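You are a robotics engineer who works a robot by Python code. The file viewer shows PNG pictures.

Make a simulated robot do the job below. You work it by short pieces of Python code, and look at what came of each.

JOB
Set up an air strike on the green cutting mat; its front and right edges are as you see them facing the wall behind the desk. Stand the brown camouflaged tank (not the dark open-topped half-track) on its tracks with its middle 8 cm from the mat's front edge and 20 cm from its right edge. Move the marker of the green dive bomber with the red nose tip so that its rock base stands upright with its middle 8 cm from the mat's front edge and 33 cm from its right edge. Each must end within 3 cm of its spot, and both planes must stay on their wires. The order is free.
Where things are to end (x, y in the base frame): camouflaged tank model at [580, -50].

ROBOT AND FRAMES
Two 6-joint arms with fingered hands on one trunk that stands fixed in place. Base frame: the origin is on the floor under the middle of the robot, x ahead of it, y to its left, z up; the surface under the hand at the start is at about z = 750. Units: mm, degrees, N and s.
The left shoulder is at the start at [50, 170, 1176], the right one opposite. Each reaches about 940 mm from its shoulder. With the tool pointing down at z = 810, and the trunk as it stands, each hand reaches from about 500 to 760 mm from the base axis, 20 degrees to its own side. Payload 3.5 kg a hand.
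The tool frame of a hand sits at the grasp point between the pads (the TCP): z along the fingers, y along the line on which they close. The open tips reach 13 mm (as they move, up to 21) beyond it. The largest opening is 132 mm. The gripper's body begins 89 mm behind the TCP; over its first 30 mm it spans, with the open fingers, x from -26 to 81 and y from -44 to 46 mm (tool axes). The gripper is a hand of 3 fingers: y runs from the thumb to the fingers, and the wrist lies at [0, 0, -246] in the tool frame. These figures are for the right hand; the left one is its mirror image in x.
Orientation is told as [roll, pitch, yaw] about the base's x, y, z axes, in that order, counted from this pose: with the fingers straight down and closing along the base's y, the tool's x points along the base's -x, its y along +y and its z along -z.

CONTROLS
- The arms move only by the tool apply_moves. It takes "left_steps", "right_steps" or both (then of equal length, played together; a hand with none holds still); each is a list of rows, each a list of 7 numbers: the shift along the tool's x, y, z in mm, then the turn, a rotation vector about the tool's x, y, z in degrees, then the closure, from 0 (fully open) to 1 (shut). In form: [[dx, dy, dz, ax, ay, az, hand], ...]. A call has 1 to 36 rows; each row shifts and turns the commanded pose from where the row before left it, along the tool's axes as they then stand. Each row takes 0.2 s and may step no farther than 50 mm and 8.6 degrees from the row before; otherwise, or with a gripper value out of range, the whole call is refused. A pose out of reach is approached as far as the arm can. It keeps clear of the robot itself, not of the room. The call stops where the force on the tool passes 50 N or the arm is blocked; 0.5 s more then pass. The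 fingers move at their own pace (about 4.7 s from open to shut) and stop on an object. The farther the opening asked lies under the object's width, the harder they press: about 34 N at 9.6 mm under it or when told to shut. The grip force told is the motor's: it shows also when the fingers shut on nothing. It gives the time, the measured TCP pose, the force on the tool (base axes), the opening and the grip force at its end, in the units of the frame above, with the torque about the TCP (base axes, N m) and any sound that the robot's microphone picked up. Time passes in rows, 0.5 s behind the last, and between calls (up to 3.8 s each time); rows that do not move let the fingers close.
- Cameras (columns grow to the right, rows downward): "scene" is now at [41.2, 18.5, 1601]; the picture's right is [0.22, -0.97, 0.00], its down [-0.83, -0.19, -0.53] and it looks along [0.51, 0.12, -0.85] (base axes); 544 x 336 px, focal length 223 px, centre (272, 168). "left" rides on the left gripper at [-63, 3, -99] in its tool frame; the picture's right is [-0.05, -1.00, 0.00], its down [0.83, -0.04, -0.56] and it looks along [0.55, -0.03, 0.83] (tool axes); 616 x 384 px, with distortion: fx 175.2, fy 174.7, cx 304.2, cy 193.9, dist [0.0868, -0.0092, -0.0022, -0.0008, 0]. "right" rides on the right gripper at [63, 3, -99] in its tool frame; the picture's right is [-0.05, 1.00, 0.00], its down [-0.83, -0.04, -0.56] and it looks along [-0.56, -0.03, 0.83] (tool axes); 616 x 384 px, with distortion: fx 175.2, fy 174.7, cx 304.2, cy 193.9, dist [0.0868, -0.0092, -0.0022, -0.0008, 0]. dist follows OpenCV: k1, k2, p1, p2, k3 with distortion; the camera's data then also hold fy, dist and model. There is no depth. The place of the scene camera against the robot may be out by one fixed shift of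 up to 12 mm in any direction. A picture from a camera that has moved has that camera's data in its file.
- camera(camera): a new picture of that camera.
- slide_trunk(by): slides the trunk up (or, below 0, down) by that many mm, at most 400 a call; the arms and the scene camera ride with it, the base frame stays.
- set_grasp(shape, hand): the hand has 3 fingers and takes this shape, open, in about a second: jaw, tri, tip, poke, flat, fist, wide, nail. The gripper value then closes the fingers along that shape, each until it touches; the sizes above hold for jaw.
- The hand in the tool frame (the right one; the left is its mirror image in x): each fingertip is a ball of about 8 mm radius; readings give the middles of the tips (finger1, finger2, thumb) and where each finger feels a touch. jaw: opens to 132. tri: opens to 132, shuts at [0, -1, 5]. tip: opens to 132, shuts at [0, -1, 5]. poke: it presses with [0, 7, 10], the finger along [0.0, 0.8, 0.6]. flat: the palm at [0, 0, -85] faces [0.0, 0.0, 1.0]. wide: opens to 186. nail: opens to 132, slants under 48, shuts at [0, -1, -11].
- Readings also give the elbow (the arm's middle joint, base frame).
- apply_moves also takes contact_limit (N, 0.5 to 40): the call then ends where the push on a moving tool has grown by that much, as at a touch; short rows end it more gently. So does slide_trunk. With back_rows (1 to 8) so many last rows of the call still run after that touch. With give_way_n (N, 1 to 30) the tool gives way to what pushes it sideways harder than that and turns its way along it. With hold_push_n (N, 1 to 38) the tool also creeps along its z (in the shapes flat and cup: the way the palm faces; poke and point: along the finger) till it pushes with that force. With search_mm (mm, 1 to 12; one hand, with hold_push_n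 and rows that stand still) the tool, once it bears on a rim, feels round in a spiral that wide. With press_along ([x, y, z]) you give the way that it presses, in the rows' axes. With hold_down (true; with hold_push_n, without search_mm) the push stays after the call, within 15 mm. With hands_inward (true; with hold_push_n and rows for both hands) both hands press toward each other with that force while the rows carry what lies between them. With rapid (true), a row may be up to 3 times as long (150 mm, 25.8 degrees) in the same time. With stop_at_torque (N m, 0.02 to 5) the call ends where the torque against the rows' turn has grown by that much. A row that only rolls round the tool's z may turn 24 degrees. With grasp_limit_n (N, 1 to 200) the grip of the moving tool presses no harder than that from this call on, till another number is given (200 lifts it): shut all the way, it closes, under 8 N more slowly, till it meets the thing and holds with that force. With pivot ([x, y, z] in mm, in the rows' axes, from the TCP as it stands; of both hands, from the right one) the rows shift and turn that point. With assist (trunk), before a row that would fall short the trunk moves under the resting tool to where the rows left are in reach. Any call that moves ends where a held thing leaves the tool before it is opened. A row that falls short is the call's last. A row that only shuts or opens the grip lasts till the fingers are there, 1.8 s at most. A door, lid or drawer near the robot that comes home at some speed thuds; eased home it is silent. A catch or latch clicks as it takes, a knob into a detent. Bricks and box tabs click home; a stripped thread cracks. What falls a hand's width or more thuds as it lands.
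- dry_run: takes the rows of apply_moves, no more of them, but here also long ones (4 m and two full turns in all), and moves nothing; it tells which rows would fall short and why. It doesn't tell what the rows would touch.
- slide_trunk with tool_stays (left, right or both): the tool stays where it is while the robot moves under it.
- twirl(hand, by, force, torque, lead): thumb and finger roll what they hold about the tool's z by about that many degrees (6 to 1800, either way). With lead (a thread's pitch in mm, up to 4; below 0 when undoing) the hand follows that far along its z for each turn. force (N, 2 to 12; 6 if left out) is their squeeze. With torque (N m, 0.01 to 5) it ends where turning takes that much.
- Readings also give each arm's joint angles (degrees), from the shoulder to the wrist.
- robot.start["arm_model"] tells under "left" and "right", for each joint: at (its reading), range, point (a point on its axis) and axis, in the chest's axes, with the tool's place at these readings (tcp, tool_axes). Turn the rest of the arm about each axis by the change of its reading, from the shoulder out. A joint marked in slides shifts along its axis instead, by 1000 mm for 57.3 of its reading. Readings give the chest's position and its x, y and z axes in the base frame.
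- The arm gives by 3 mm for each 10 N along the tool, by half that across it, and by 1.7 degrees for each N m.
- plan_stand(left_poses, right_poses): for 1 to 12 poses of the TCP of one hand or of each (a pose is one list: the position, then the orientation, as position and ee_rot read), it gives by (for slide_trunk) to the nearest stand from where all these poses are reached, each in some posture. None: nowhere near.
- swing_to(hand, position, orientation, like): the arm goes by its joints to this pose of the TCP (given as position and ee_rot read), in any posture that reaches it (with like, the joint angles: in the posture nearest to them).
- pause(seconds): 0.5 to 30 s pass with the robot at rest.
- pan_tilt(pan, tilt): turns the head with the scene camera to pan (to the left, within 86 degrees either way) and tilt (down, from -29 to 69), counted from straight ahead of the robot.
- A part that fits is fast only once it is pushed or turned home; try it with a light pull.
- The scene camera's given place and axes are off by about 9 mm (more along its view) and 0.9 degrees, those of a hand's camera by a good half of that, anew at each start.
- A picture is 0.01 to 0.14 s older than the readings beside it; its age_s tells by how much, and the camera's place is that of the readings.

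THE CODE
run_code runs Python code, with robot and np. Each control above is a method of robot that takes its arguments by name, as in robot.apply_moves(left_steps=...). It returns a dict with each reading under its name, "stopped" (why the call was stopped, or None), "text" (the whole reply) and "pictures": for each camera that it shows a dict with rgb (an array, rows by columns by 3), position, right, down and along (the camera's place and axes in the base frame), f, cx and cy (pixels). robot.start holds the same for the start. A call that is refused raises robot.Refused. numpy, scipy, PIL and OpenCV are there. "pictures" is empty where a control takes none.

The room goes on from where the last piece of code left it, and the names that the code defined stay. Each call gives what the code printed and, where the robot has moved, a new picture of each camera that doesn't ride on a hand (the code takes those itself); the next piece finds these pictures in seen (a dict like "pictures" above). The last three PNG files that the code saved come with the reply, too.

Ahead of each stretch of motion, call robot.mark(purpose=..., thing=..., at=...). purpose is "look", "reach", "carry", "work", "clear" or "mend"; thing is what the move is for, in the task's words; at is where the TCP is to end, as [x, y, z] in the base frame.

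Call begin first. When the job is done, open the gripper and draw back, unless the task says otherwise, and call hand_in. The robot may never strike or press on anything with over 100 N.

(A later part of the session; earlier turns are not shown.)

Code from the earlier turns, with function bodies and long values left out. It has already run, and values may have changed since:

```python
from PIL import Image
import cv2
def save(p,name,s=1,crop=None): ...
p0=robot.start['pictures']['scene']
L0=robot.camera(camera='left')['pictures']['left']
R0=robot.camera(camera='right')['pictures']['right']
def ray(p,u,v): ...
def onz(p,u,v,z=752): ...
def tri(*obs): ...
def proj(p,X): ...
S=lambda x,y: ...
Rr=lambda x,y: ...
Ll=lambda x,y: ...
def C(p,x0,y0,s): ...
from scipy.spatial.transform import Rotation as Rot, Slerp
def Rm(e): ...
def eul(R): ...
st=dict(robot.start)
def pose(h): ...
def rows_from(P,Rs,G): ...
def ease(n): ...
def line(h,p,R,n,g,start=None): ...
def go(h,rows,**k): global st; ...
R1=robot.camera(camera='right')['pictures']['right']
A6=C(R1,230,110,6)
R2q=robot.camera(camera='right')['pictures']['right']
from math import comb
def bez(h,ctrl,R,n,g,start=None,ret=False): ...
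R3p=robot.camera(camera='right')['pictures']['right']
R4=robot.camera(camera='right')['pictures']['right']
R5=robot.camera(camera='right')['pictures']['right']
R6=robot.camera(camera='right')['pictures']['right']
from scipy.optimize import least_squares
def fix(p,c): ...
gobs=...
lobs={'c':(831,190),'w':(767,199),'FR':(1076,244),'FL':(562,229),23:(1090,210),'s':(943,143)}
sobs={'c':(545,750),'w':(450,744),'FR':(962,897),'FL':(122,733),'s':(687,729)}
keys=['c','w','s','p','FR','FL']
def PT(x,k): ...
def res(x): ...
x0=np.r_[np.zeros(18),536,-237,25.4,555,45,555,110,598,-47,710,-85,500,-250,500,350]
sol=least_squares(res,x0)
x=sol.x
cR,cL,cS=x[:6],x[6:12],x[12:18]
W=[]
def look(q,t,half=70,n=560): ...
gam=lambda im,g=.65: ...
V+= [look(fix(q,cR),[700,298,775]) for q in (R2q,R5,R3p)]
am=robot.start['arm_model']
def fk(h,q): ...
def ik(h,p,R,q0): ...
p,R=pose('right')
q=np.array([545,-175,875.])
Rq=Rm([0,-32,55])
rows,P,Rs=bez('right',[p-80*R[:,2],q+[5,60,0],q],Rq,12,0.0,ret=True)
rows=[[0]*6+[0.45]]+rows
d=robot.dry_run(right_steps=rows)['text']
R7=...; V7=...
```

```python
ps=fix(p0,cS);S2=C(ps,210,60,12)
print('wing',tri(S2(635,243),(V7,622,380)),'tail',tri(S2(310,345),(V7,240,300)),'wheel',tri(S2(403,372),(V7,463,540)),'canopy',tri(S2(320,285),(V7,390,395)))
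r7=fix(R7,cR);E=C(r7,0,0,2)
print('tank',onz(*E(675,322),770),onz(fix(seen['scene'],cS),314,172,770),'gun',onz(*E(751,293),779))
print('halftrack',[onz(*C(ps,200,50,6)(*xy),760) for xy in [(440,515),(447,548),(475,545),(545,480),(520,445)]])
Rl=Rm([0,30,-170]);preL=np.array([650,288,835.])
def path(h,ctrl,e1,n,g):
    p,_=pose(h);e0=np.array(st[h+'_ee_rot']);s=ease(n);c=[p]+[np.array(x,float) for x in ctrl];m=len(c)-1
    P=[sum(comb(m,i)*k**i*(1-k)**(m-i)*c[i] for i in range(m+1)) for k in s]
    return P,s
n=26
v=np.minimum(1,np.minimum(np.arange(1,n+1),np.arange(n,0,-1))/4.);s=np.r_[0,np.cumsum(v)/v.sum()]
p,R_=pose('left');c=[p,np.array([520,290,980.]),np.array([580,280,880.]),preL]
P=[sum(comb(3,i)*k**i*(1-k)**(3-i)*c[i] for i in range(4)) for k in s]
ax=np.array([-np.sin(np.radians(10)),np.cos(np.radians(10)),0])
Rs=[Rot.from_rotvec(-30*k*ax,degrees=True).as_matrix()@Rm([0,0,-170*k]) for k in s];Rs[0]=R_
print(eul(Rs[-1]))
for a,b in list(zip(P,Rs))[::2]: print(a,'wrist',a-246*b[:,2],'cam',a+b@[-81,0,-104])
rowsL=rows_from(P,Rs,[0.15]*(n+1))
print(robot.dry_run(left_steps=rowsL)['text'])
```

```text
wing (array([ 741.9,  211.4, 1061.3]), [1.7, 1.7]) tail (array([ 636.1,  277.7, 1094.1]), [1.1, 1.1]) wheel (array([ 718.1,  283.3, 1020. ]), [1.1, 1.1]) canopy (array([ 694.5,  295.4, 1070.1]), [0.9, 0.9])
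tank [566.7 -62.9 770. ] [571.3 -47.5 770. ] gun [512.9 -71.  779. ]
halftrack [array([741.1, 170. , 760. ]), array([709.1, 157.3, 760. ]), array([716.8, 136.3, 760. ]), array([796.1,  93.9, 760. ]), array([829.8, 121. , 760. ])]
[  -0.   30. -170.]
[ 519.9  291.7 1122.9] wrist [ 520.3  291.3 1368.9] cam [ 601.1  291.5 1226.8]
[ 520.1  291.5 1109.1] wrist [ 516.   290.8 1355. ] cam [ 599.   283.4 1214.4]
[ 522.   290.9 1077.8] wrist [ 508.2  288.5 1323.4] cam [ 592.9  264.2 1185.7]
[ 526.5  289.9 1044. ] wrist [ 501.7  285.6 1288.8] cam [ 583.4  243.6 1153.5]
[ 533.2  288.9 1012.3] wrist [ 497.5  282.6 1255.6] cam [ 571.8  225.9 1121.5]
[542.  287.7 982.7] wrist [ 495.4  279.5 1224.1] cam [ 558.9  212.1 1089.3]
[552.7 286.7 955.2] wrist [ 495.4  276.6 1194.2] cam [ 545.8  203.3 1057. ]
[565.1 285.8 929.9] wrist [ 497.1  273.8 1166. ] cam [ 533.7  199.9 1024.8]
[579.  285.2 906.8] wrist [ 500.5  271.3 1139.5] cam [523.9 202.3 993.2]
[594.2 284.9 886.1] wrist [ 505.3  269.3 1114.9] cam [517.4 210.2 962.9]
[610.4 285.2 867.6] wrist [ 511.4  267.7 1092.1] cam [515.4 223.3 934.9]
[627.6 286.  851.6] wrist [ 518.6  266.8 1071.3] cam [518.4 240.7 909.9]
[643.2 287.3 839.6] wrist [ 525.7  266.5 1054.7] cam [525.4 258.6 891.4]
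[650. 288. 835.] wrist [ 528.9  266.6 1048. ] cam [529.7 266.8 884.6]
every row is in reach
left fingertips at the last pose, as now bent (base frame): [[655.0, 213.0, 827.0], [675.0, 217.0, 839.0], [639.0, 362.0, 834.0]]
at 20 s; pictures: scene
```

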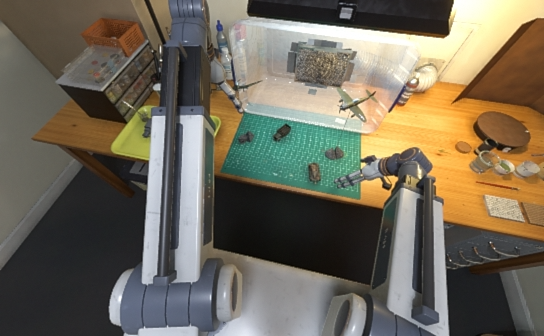

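```python
robot.mark(purpose='reach',thing='rock base of the green dive bomber marker',at=[694,297,772])
go('left',rowsL)
L2p=robot.camera(camera='left')['pictures']['left'];save(L2p,'l.png',2)
V8=look(fix(L2p,cL),[700,298,770],70,900);Image.fromarray(gam(V8['rgb'],.7)).save('v.png')
R8=robot.camera(camera='right')['pictures']['right'];Image.fromarray(look(fix(R8,cR),[640,298,920],260,800)['rgb']).save('r.png')
```

```text
time_s: 25.8
left_position: [649.4, 287.7, 836.9]
left_ee_rot: [0.1, 29.7, -169.8]
left_wrist_force: [-0.4, 0.2, 0.1]
left_moment: [0.01, -0.02, 0.01]
left_gripper_width: 110.9
left_finger_force: 0.1
left_shape: jaw
left_fingertips: [[-12.2, 64.4, 6.5], [12.1, 63.6, 5.9], [-0.3, -65.4, 3.7]]
left_joint angles: [11.2, 75.8, 0.0, 4.8, 0.7, -46.0, -91.4]
left_elbow: [435.4, 244.2, 1077.8]
left joints allow a turn about the tool's z of: [80.0, -260.0]
trunk travel left (down, up): [-661.0, 49.0]
chest position: [-0.2, 1.0, 1175.0]
chest axes: [[1.0, 0.0, -0.0008], [0.0, 1.0, 0.0], [0.0008, 0.0, 1.0]]
head pan, tilt: [12.9, 58.1]
at 26 s; pictures: scene, l.png, v.png, r.png
```

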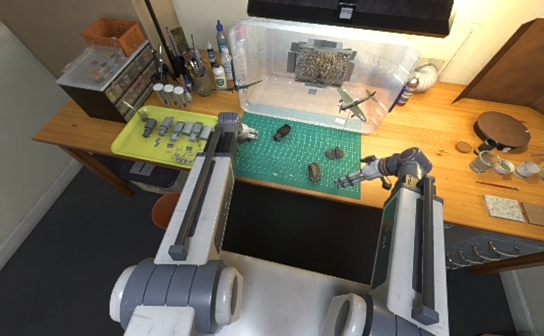

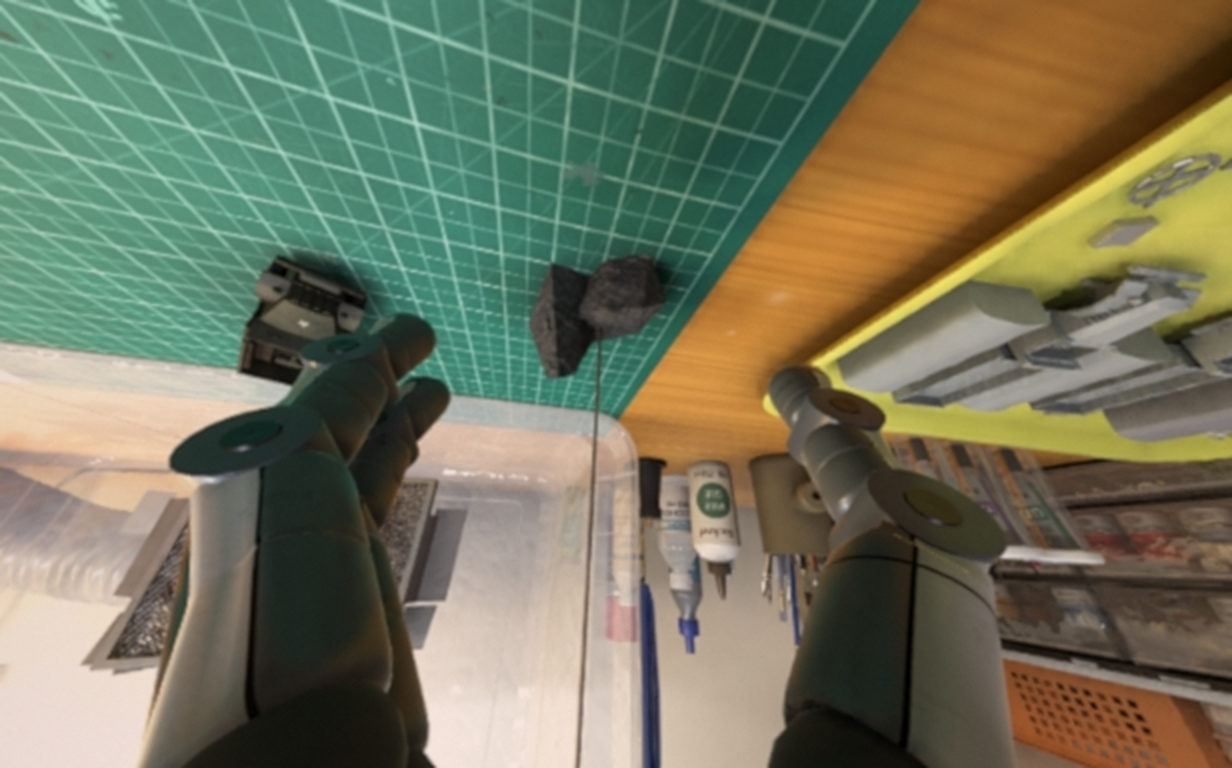

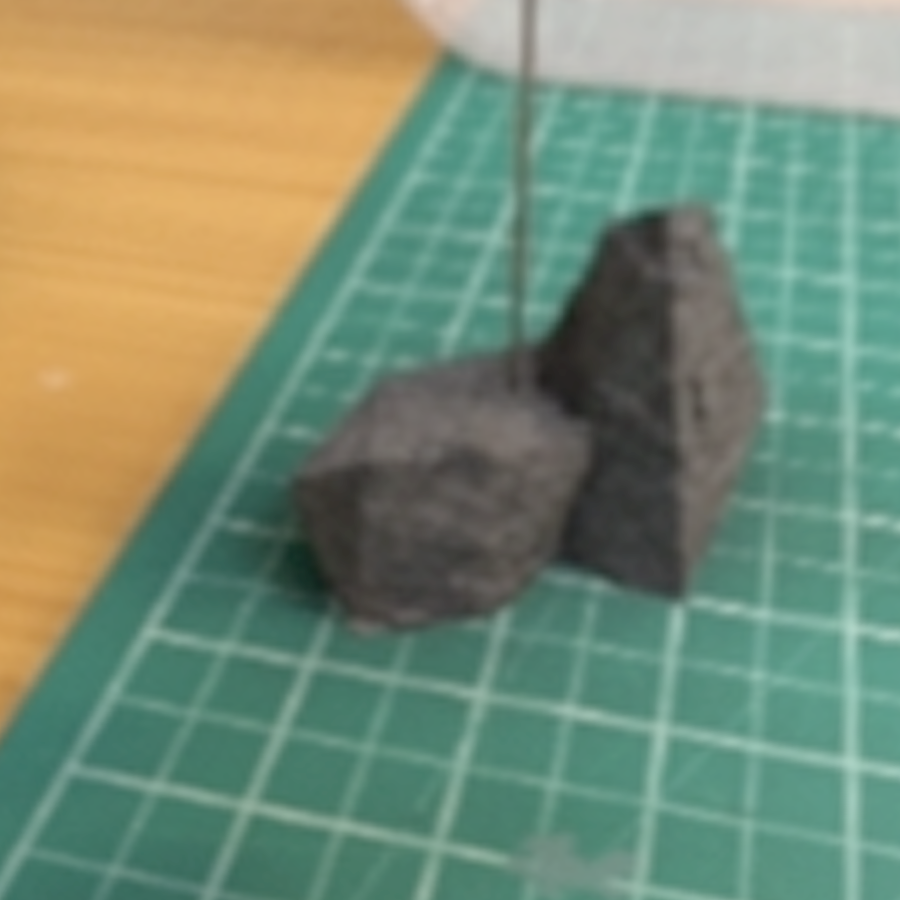

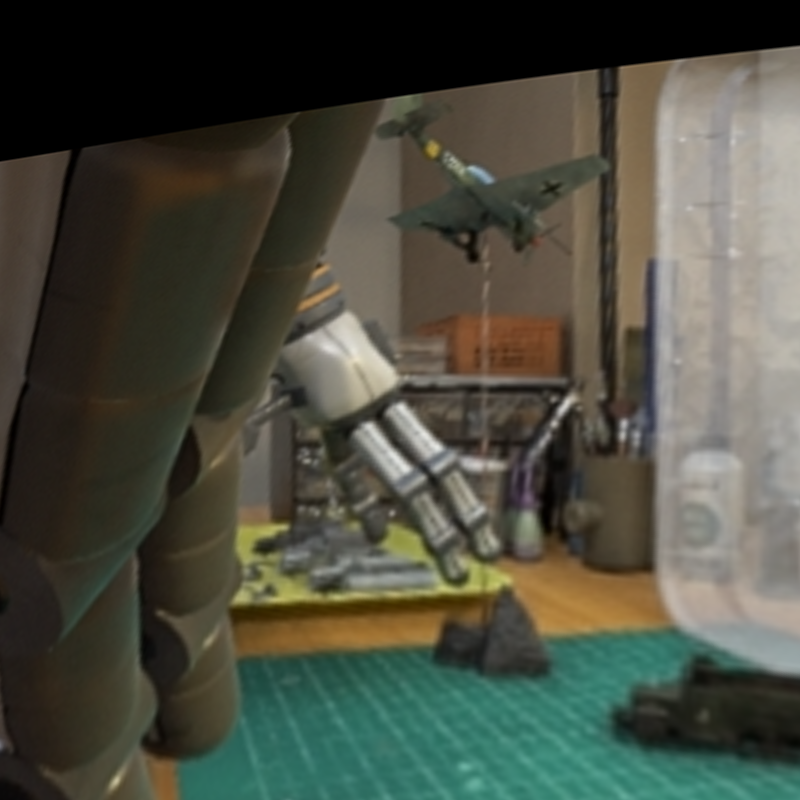

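```python
p,R=pose('left');tips=p+np.array(st['left_fingertips'])@R.T
print('tips',proj(fix(L2p,cL),tips)*2+.5, proj(L2p,tips)*2+.5)
for n,xy,z in [('A corner bottom',(345,630),752),('A',(490,618),752),('A',(550,565),752),('B near',(685,598),752),('B right',(765,400),762),('B right b',(755,450),752),('A top left',(292,480),772),('A top',(360,465),777),('A far left',(385,378),775),('A far',(530,348),772),('wire',(520,390),776),('apex',(668,210),805)]:
    print(n,onz(V8,*xy,z))
print('B near',tri((V8,685,598),(V[2],272,412),(V[3],275,395)))
print('B right',tri((V8,766,400),(V[4],442,368),(V[5],450,365)))
print('A top',tri((V8,360,465),(V[2],160,275),(V[3],155,272)))
print('wire',tri((V8,520,390),(V[2],266,285),(V[3],262,275)))
save(L2p,'l.png',5,(170,110,430,230))
def top(q,z,c=(697,297),half=60,n=480):
    u,v=np.meshgrid(np.arange(n),np.arange(n));k=2*half/n
    X=np.stack([c[0]-(v-n/2)*k,c[1]-(u-n/2)*k,np.full(u.shape,z)],-1)
    m=proj(q,X.reshape(-1,3)).reshape(n,n,2).astype(np.float32)
    im=gam(cv2.remap(q['rgb'],m[...,0],m[...,1],cv2.INTER_CUBIC)).copy()
    for xx in range(int(c[0]-half)//20*20,int(c[0]+half),20):
        for yy in range(int(c[1]-half)//20*20,int(c[1]+half),20):
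            cv2.circle(im,(int(n/2-(yy-c[1])/k),int(n/2-(xx-c[0])/k)),4 if (xx%100==0 and yy%100==0) else 2,(255,0,0),-1)
    return im
qs=[fix(L2p,cL),ps,fix(R0,cR)]
Image.fromarray(np.vstack([np.hstack([top(q,766) for q in qs]),np.hstack([top(fix(L0,cL),766),top(fix(L0,cL),775),top(fix(R0,cR),766,(700,-125))])])).save('v.png')
```

```text
tips [[419.7 317.7]
 [439.4 383.5]
 [816.5 373.5]] [[411.2 324.2]
 [431.6 389. ]
 [804.9 377.9]]
A corner bottom [675.8 308.6 752. ]
A [683.3 287.8 752. ]
A [696.9 280.8 752. ]
B near [694.4 259.1 752. ]
B right [735.8 250.1 762. ]
B right b [734.3 250.2 752. ]
A top left [685.3 318.7 772. ]
A top [685.2 307.9 777. ]
A far left [709.5 311.  775. ]
A far [727.6 290.5 772. ]
wire [709.9 289.  776. ]
apex [719.3 269.9 805. ]
B near (array([680.1, 260.2, 757.8]), [5.9, 2.7, 3.5])
B right (array([722.6, 251.5, 763. ]), [6.9, 3.7, 3.2])
A top (array([672.1, 305.7, 780.4]), [6.0, 2.7, 3.5])
wire (array([692.2, 287.6, 780.7]), [6.8, 3.4, 3.6])
at 26 s; pictures: l.png, v.png
```

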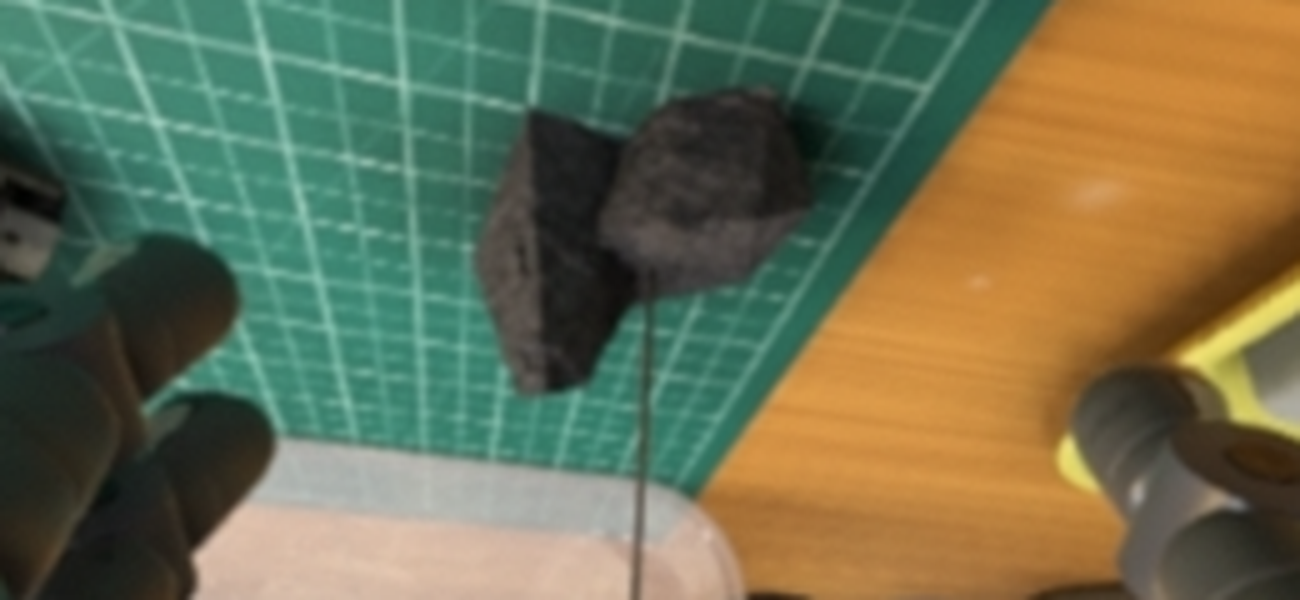

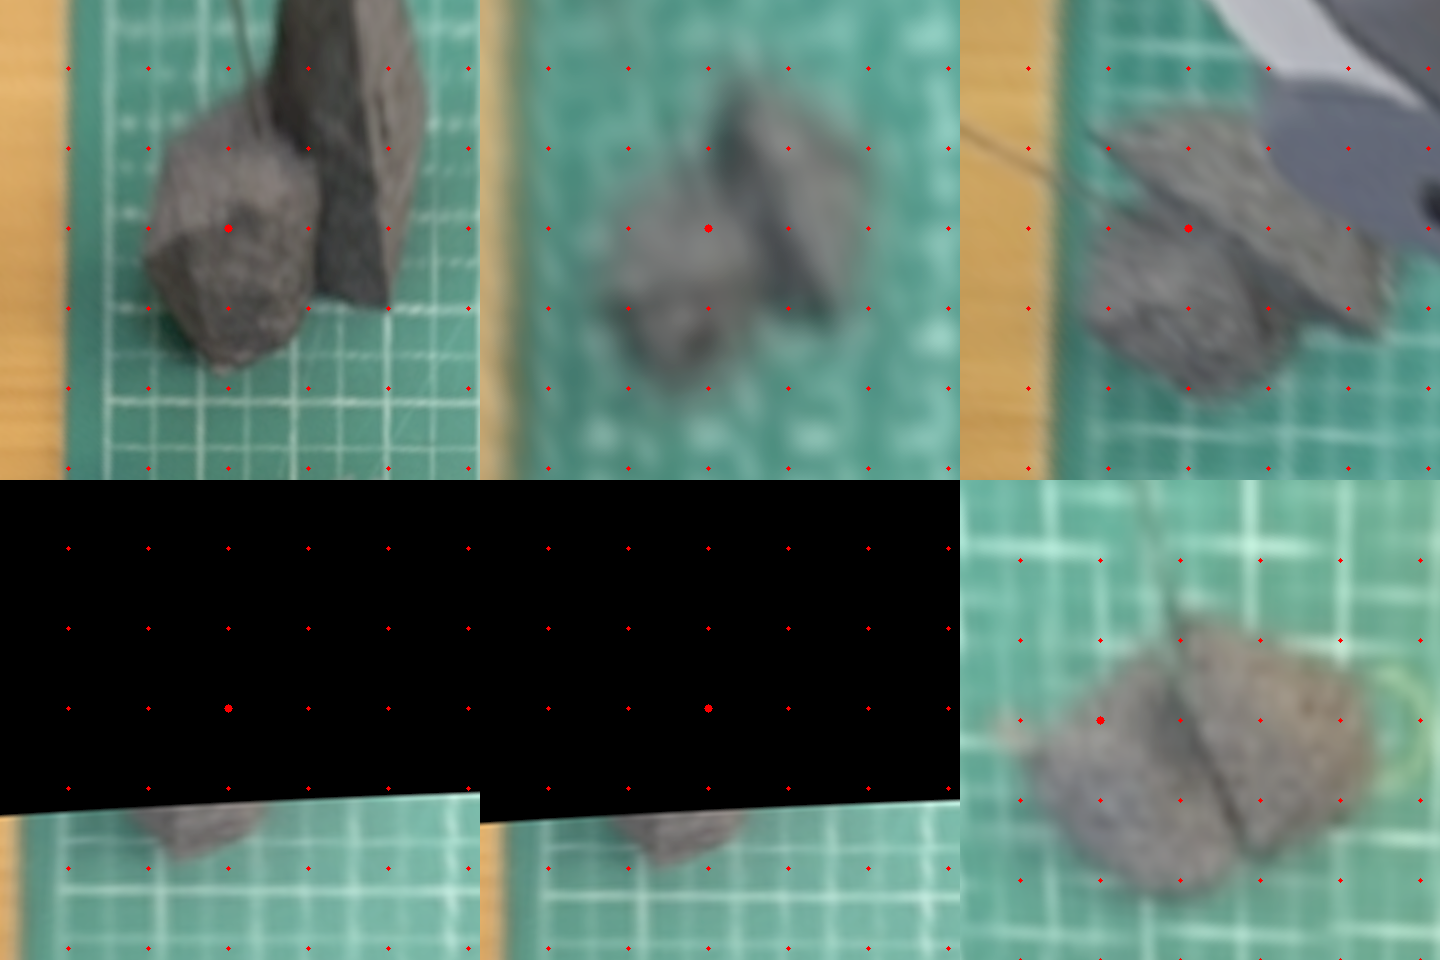

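```python
from scipy.ndimage import gaussian_filter,uniform_filter1d
def inters(p,c,js,ks,X0=535,Y0=-237.5,g=25.):
    q=fix(p,c);out=[]
    for j in js:
        for k in ks:
            cx_,cy_=X0+j*g,Y0+k*g
            a=np.arange(-18,18.01,.5);xx,yy=np.meshgrid(cx_+a,cy_+a,indexing='ij')
            X=np.stack([xx,yy,np.full(xx.shape,752.)],-1).reshape(-1,3)
            if ((X-q['position'])@q['along']).min()<30: continue
            m=proj(q,X).reshape(*xx.shape,2).astype(np.float32)
            if m.min()<2 or m[...,0].max()>613 or m[...,1].max()>381: continue
            im=cv2.remap(q['rgb'],m[...,0],m[...,1],cv2.INTER_CUBIC).astype(float)
            if ((im[...,1]-im[...,0])<15).mean()>.002: continue
            r=im[...,0];i=np.argmax(gaussian_filter(r.mean(1),1)[20:53])+20;l=np.argmax(gaussian_filter(r.mean(0),1)[20:53])+20
            out.append((j,k,m[i,l].astype(float)))
    return out
R1tips=np.array([571.9,-123.5,841.4])+np.array([[12.1,46.8,6.2],[-12.0,46.5,5.1],[-0.3,-49.2,4.4]])@Rm([0.2,-17,9.9]).T
L5=C(L2p,170,110,5)
tipobs=[(R1,0,R1tips,[A6(935,379)[1:],A6(894,562)[1:],A6(26,510)[1:]]),(L2p,6,tips,[L5(168,302)[1:],L5(210,454)[1:],L5(1148,434)[1:]])]
Z=np.zeros(6)
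G=[(L2p,6,inters(L2p,Z,range(1,8),range(12,23))),(L0,6,inters(L0,Z,range(1,5),range(8,23),X0=532)),(R7,0,inters(R7,cR*.5,range(1,7),range(1,6),X0=531,Y0=-240))]
print([len(g[2]) for g in G])
def res2(x):
    o=list(res(x))
    for p,i,T,uv in tipobs: o+=list(.7*(proj(fix(p,x[i:i+6]),T)-np.array(uv)).ravel())
    for p,i,ob in G:
        X=np.array([[x[18]+j*x[20],x[19]+k*x[20],752] for j,k,_ in ob])
        o+=list(.6*(proj(fix(p,x[i:i+6]),X)-np.array([m for *_,m in ob])).ravel())
    return np.array(o)
sol=least_squares(res2,x0,loss='soft_l1');x=sol.x;cR,cL,cS=x[:6],x[6:12],x[12:18]
print(cR,cL,cS,x[18:],np.sqrt(np.mean(sol.fun**2)),np.median(abs(sol.fun)))
print('tips',proj(fix(L2p,cL),tips)-np.array(tipobs[1][3]),proj(fix(R1,cR),R1tips)-np.array(tipobs[0][3]))
ps=fix(p0,cS)
qs=[fix(L2p,cL),ps,fix(R0,cR)]
Image.fromarray(np.vstack([np.hstack([top(q,z) for q in qs]) for z in (752,770)])).save('v.png')
```

```text
[23, 60, 24]
[-4.5 -2.6  5.2  0.8  0.2 -0. ] [ 1.  -2.9  0.7 -0.   0.1 -0.3] [ 2.3 -3.1 20.4  0.5  0.3  0.2] [ 536.5 -238.4   25.1  554.    44.2  543.8  113.4  594.9  -50.5  713.6
  -77.8  501.5 -251.7  501.6  348.2] 0.8811967442190874 0.17054416050715987
tips [[-0.5 -4.5]
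 [ 1.5 -2.7]
 [ 1.5 -2.9]] [[-1.8 -3.5]
 [-1.9 -1.1]
 [-0.2 -0.1]]
at 26 s; pictures: v.png
```

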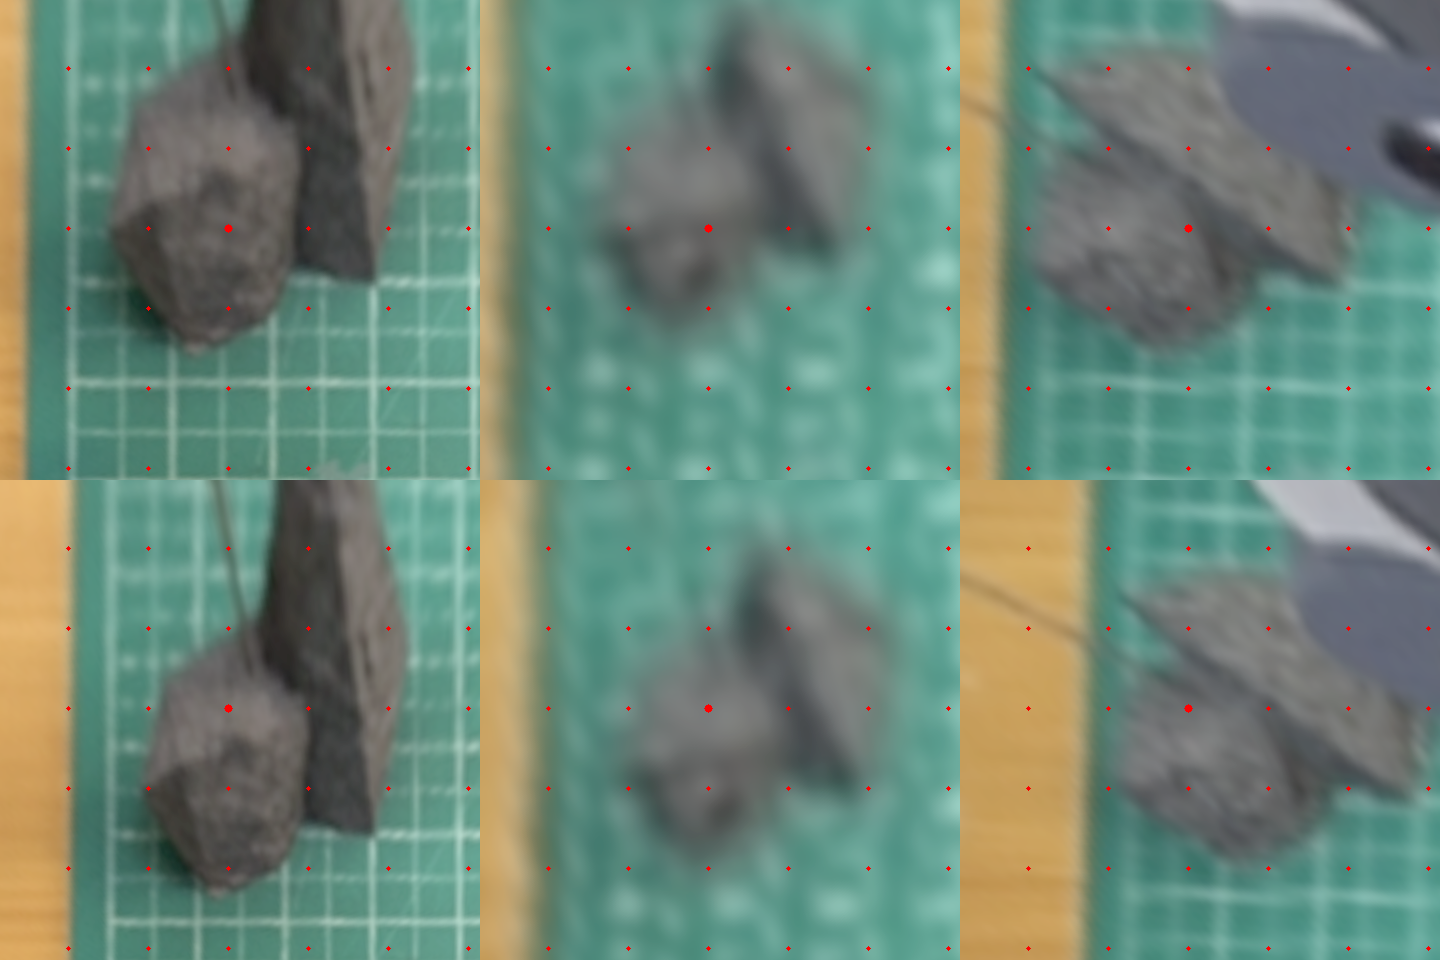

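```python
Rg=Rot.from_euler('z',2.5,degrees=True).as_matrix()@Rot.from_euler('x',-5,degrees=True).as_matrix()@Rm([0,28,180])
tipc=np.array([700.7,288.0,767.5]);pg=tipc-5*Rg[:,2]+1.0*Rg[:,1]
mid=pg+np.array([-14,0.5,21]);print(eul(Rg),pg)
robot.mark(purpose='reach',thing='rock base of the green dive bomber marker',at=pg.tolist())
go('left',line('left',mid,Rg,7,0.32))
L3=robot.camera(camera='left')['pictures']['left'];save(L3,'l.png',2)
V9=look(fix(L3,cL),[700,290,770],80,900);Image.fromarray(gam(V9['rgb'],.7)).save('v.png')
Image.fromarray(np.vstack([np.hstack([top(fix(q,cL),z) for z in (752,764,775)]) for q in (L2p,L3)])).save('t.png')
```

```text
[   5.7   27.9 -174.8] [698.4 287.3 772. ]
time_s: 27.7
left_position: [685.6, 287.0, 793.9]
left_ee_rot: [5.3, 28.3, -175.1]
left_wrist_force: [-0.2, -0.8, 0.4]
left_moment: [-0.01, 0.03, 0.0]
left_gripper_width: 89.2
left_finger_force: 0.0
left_shape: jaw
left_fingertips: [[-12.2, 53.2, 4.6], [12.2, 53.3, 5.3], [-0.3, -53.9, 4.0]]
left_joint angles: [14.2, 72.8, 0.0, 7.9, 13.4, -46.3, -107.6]
left_elbow: [473.9, 275.2, 1042.2]
left joints allow a turn about the tool's z of: [60.0, -280.0]
trunk travel left (down, up): [-661.0, 49.0]
chest position: [-0.2, 1.1, 1175.0]
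chest axes: [[1.0, 0.0, -0.0009], [0.0, 1.0, 0.0], [0.0009, 0.0, 1.0]]
head pan, tilt: [12.9, 58.1]
at 28 s; pictures: scene, l.png, v.png, t.png
```

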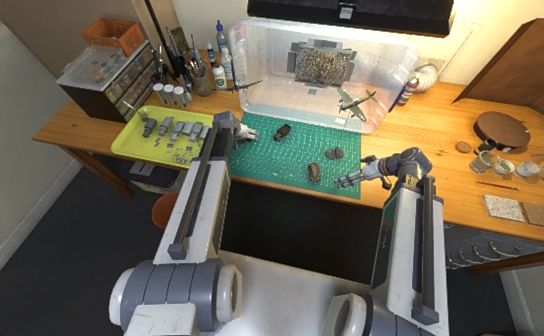

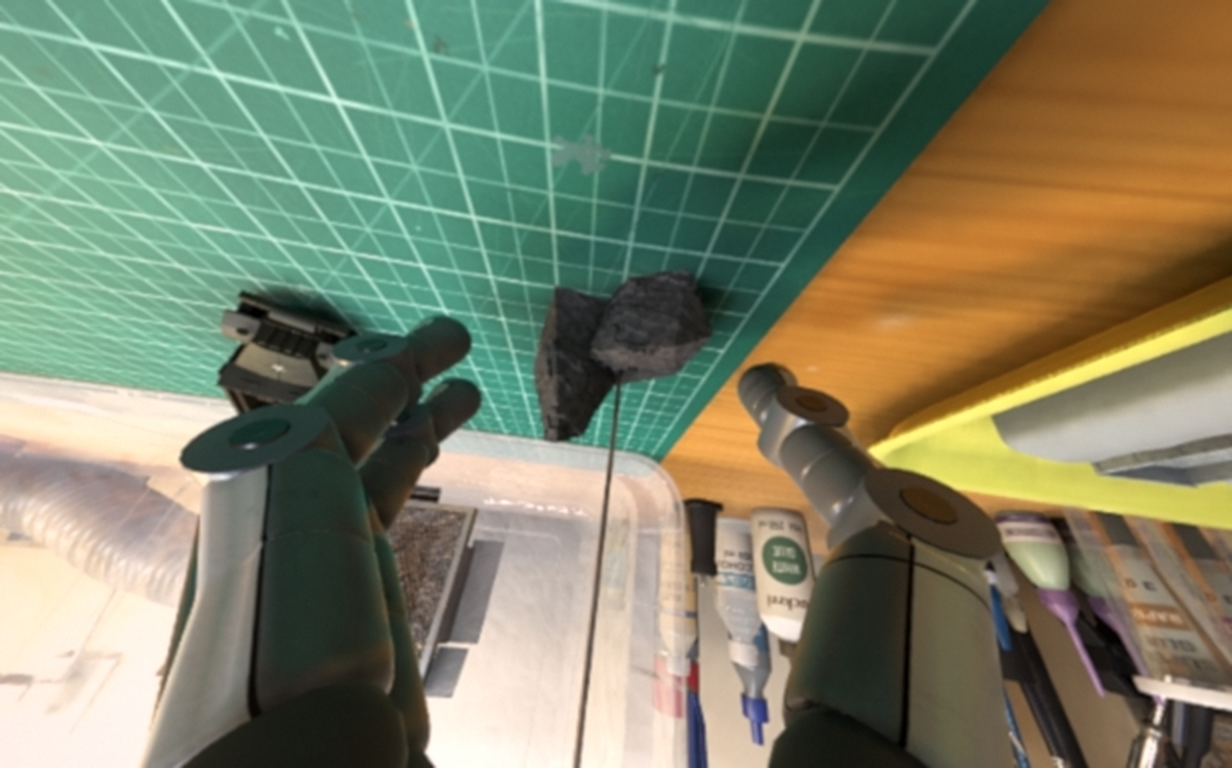

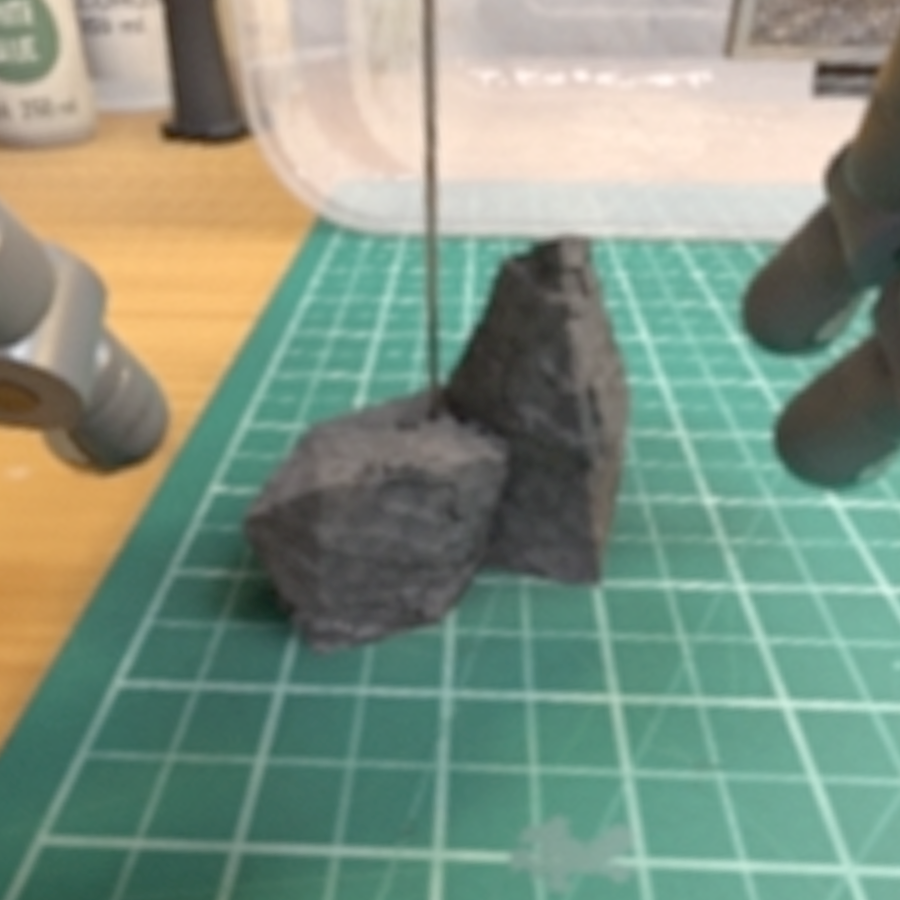

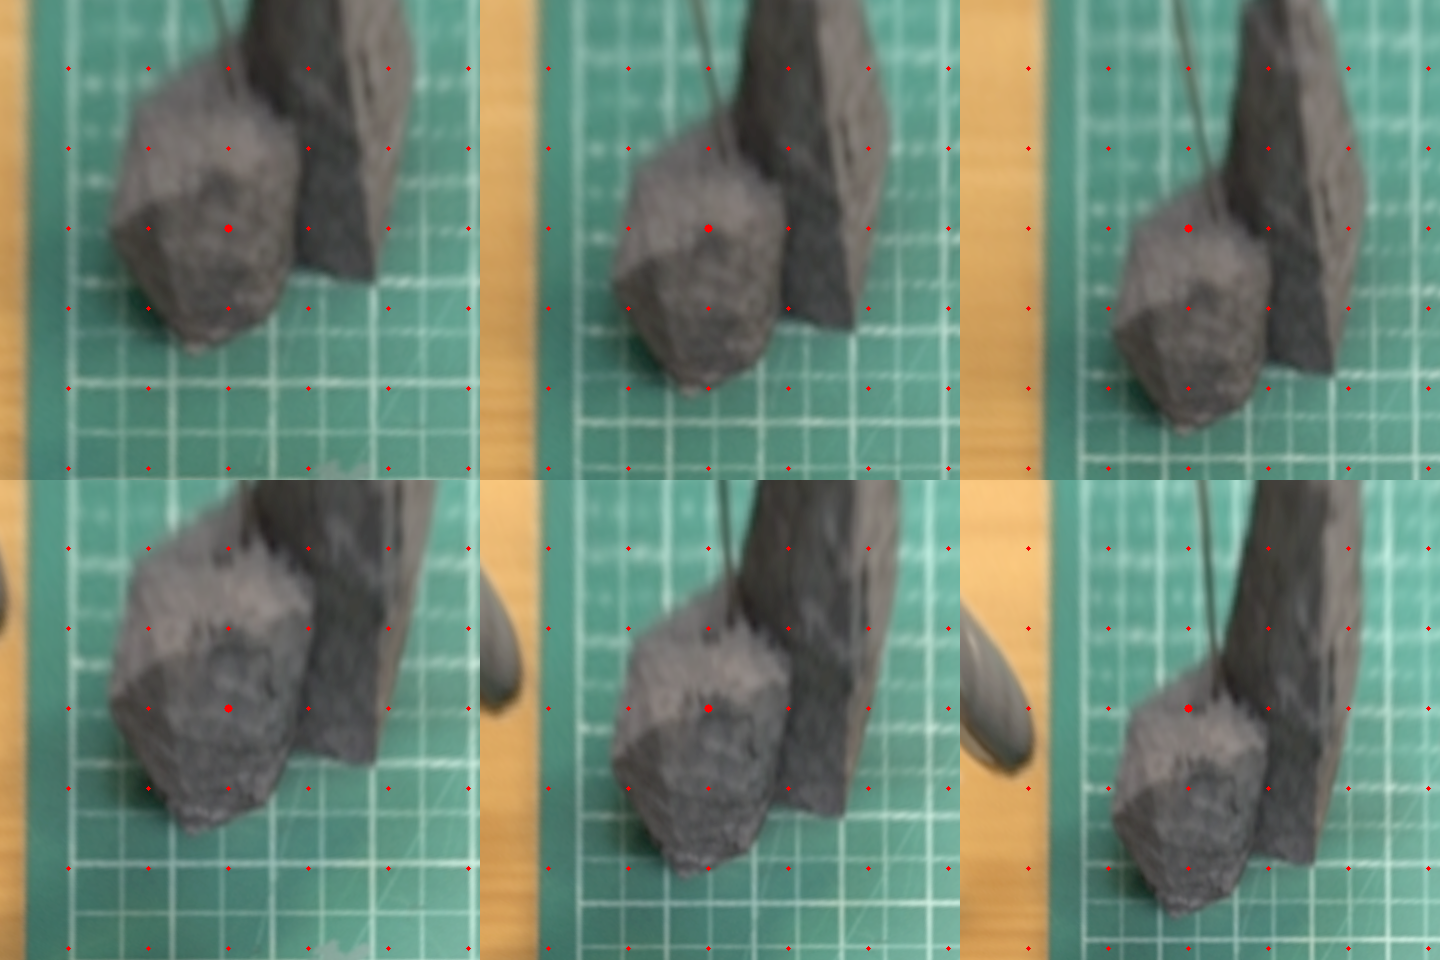

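```python
pg=pg+[0,1.5,0]
go('left',line('left',pg,Rg,5,0.32,start=(mid,Rg)),contact_limit=3)
L4=robot.camera(camera='left')['pictures']['left'];save(L4,'l.png',2)
p,R=pose('left');print(p+np.array(st['left_fingertips'])@R.T)
def side(t=(640,298,920),half=260):
    q=robot.camera(camera='right')['pictures']['right'];v=look(fix(q,cR),t,half,800);Image.fromarray(v['rgb']).save('r.png');return v
Vs0=side()
```

```text
time_s: 29.2
left_position: [698.5, 287.4, 773.1]
left_ee_rot: [5.3, 28.3, -175.1]
left_wrist_force: [0.3, 0.5, 0.3]
left_moment: [0.02, 0.0, -0.01]
left_gripper_width: 89.2
left_finger_force: 0.0
left_shape: jaw
left_fingertips: [[-12.2, 53.2, 4.6], [12.2, 53.3, 5.3], [-0.3, -53.9, 4.0]]
left_joint angles: [13.8, 71.2, 0.0, 9.0, 13.5, -44.7, -107.6]
left_elbow: [488.6, 276.0, 1021.9]
left joints allow a turn about the tool's z of: [60.0, -280.0]
trunk travel left (down, up): [-661.0, 49.0]
chest position: [-0.1, 1.0, 1175.0]
chest axes: [[1.0, 0.0, -0.0009], [0.0, 1.0, 0.0], [0.0009, 0.0, 1.0]]
head pan, tilt: [12.9, 58.1]
[[692.2 233.3 767.6]
 [713.9 235.  778.6]
 [697.9 340.8 765.1]]
at 29 s; pictures: scene, l.png, r.png
```

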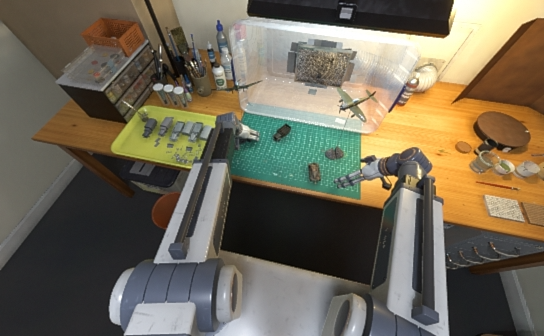

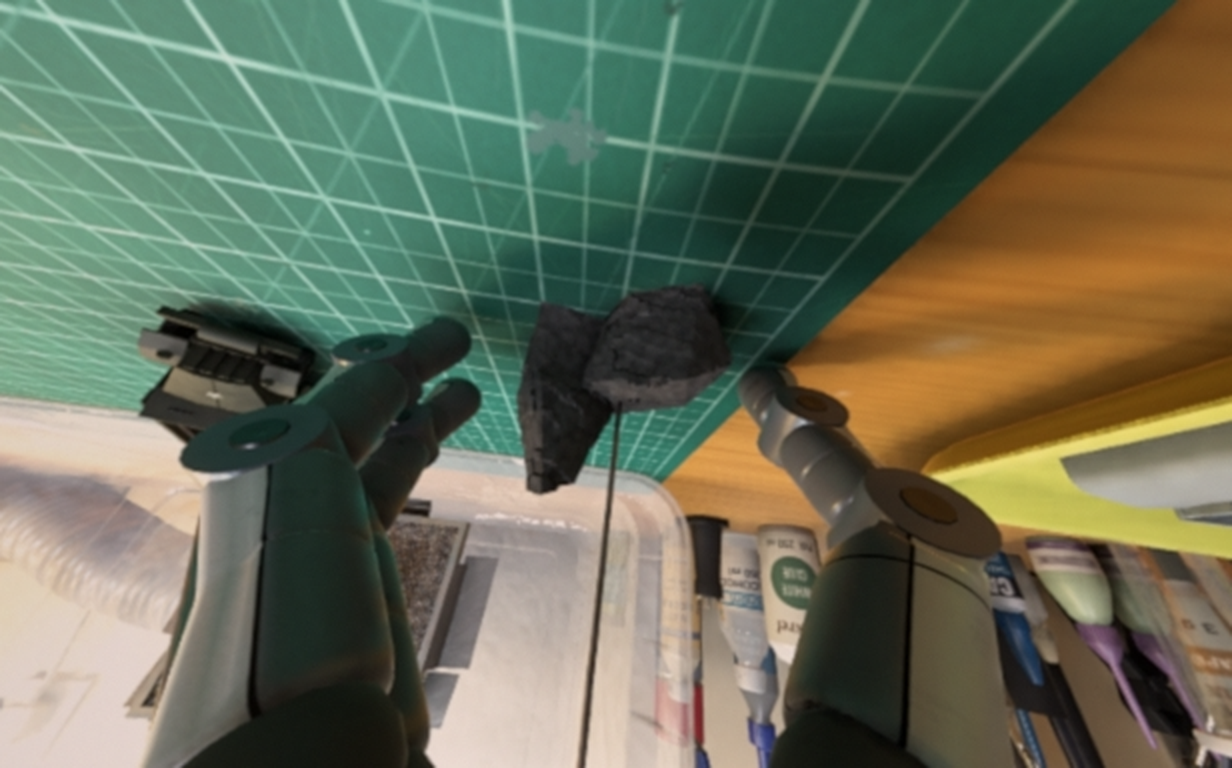

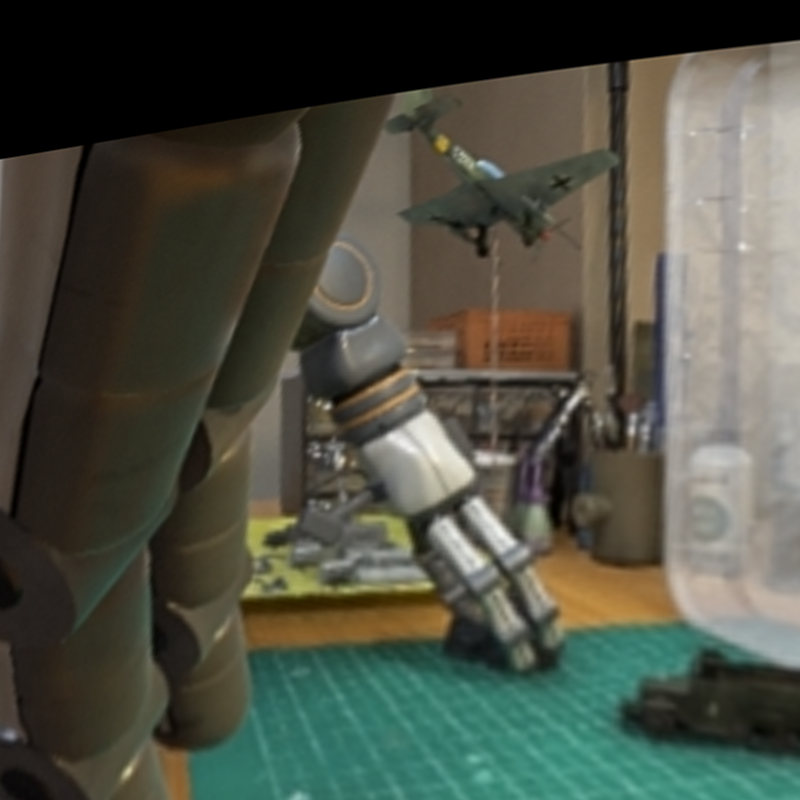

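```python
d=(Rg.T@np.array([1,3.5,-1.0])).tolist()
go('left',[d+[0,0,0,1]]+[[0]*6+[1]]*9,grasp_limit_n=6)
L5p=robot.camera(camera='left')['pictures']['left'];save(L5p,'l.png',2)
p,R=pose('left');print(p+np.array(st['left_fingertips'])@R.T)
Vs1=side()
```

```text
time_s: 31.7
left_position: [699.9, 291.9, 771.7]
left_ee_rot: [5.3, 28.3, -175.1]
left_wrist_force: [-0.9, -0.1, -0.2]
left_mean force: [0.04, 0.08, -0.05]
left_moment: [-0.02, 0.02, 0.01]
left_gripper_width: 54.1
left_finger_force: 5.8
left_shape: jaw
left_fingertips: [[-11.7, 35.6, 5.1], [11.6, 42.9, 4.8], [0.0, -31.8, 3.8]]
left_touch: [[-10.3, 27.9, 7.4], [12.6, 35.7, 6.5], [-2.1, -24.8, 2.6]]
left_joint angles: [14.2, 71.2, 0.0, 9.1, 13.8, -44.8, -108.1]
left_elbow: [493.2, 282.5, 1023.7]
left joints allow a turn about the tool's z of: [60.0, -280.0]
trunk travel left (down, up): [-661.0, 49.0]
chest position: [-0.1, 1.1, 1174.9]
chest axes: [[1.0, 0.0, -0.001], [0.0, 1.0, -0.0001], [0.001, 0.0001, 1.0]]
head pan, tilt: [12.9, 58.1]
[[693.5 255.3 764.6]
 [714.1 249.8 776.5]
 [700.4 323.4 765.8]]
at 32 s; pictures: scene, l.png, r.png
```

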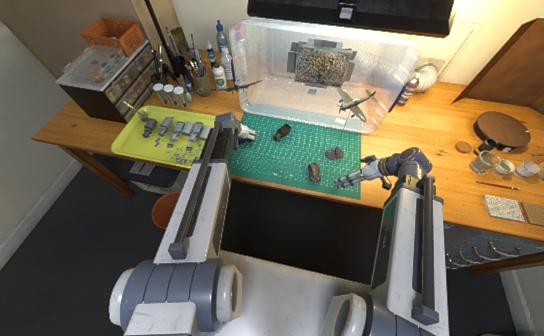

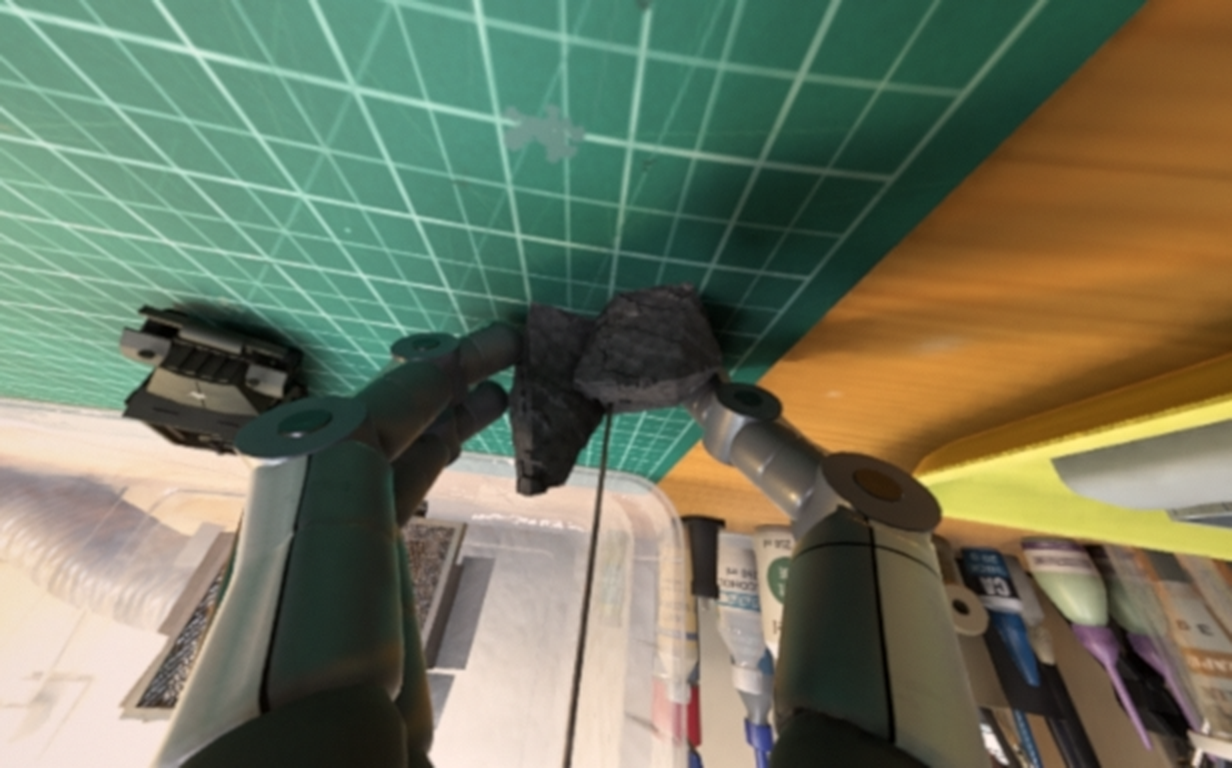

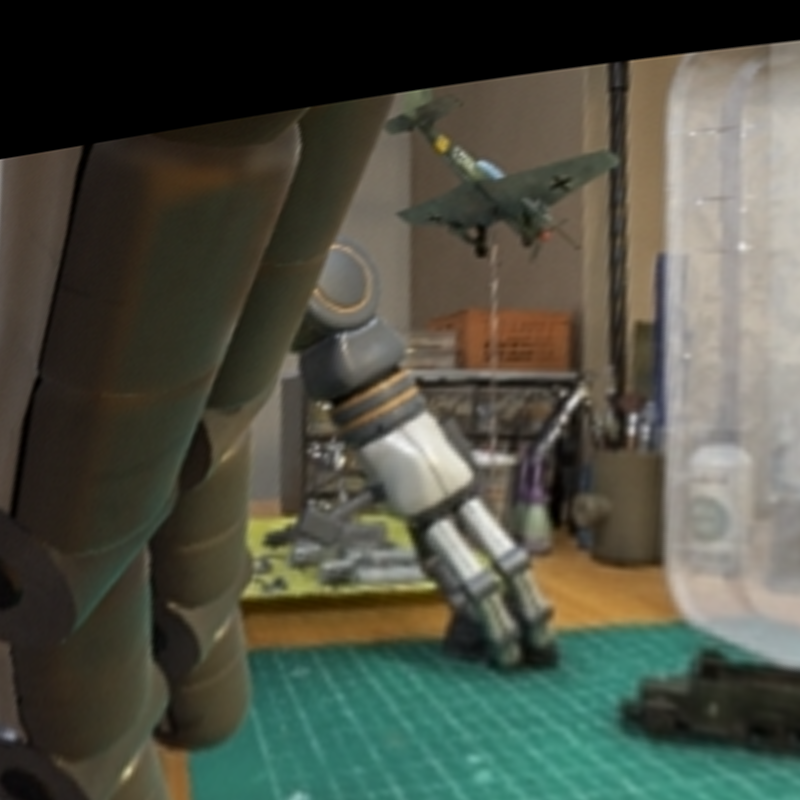

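```python
pG,RG=pose('left');dest=np.array([579.5,79,pG[2]])
robot.mark(purpose='carry',thing='marker of the green dive bomber',at=dest.tolist())
go('left',[[0]*6+[1]]*2+line('left',pG+[0,0,12],RG,6,1),grasp_limit_n=12)
L6=robot.camera(camera='left')['pictures']['left'];save(L6,'l.png',2)
Vs2=side()
print(robot.dry_run(left_steps=line('left',dest+[0,0,8],RG,24,1))['text'])
```

```text
time_s: 33.5
left_position: [700.7, 291.9, 784.7]
left_ee_rot: [5.3, 28.3, -175.1]
left_wrist_force: [0.2, -0.5, -1.2]
left_moment: [0.0, -0.01, 0.01]
left_gripper_width: 49.4
left_finger_force: 12.6
left_shape: jaw
left_fingertips: [[-12.2, 33.5, 5.2], [12.0, 39.4, 5.9], [-0.3, -29.4, 4.2]]
left_touch: [[-10.7, 28.3, 6.7], [12.5, 33.4, 7.2], [-1.1, -22.4, 3.1]]
left_joint angles: [14.2, 72.3, 0.0, 8.9, 13.4, -45.9, -107.7]
left_elbow: [484.0, 280.2, 1032.0]
left joints allow a turn about the tool's z of: [60.0, -280.0]
trunk travel left (down, up): [-661.0, 49.0]
chest position: [0.0, 1.1, 1174.9]
chest axes: [[1.0, 0.0, -0.001], [0.0, 1.0, -0.0001], [0.001, 0.0001, 1.0]]
head pan, tilt: [12.9, 58.1]
every row is in reach
left fingertips at the last pose, as now bent (base frame): [[572.0, 44.0, 773.0], [593.0, 40.0, 785.0], [580.0, 108.0, 774.0]]
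at 34 s; pictures: scene, l.png, r.png
```

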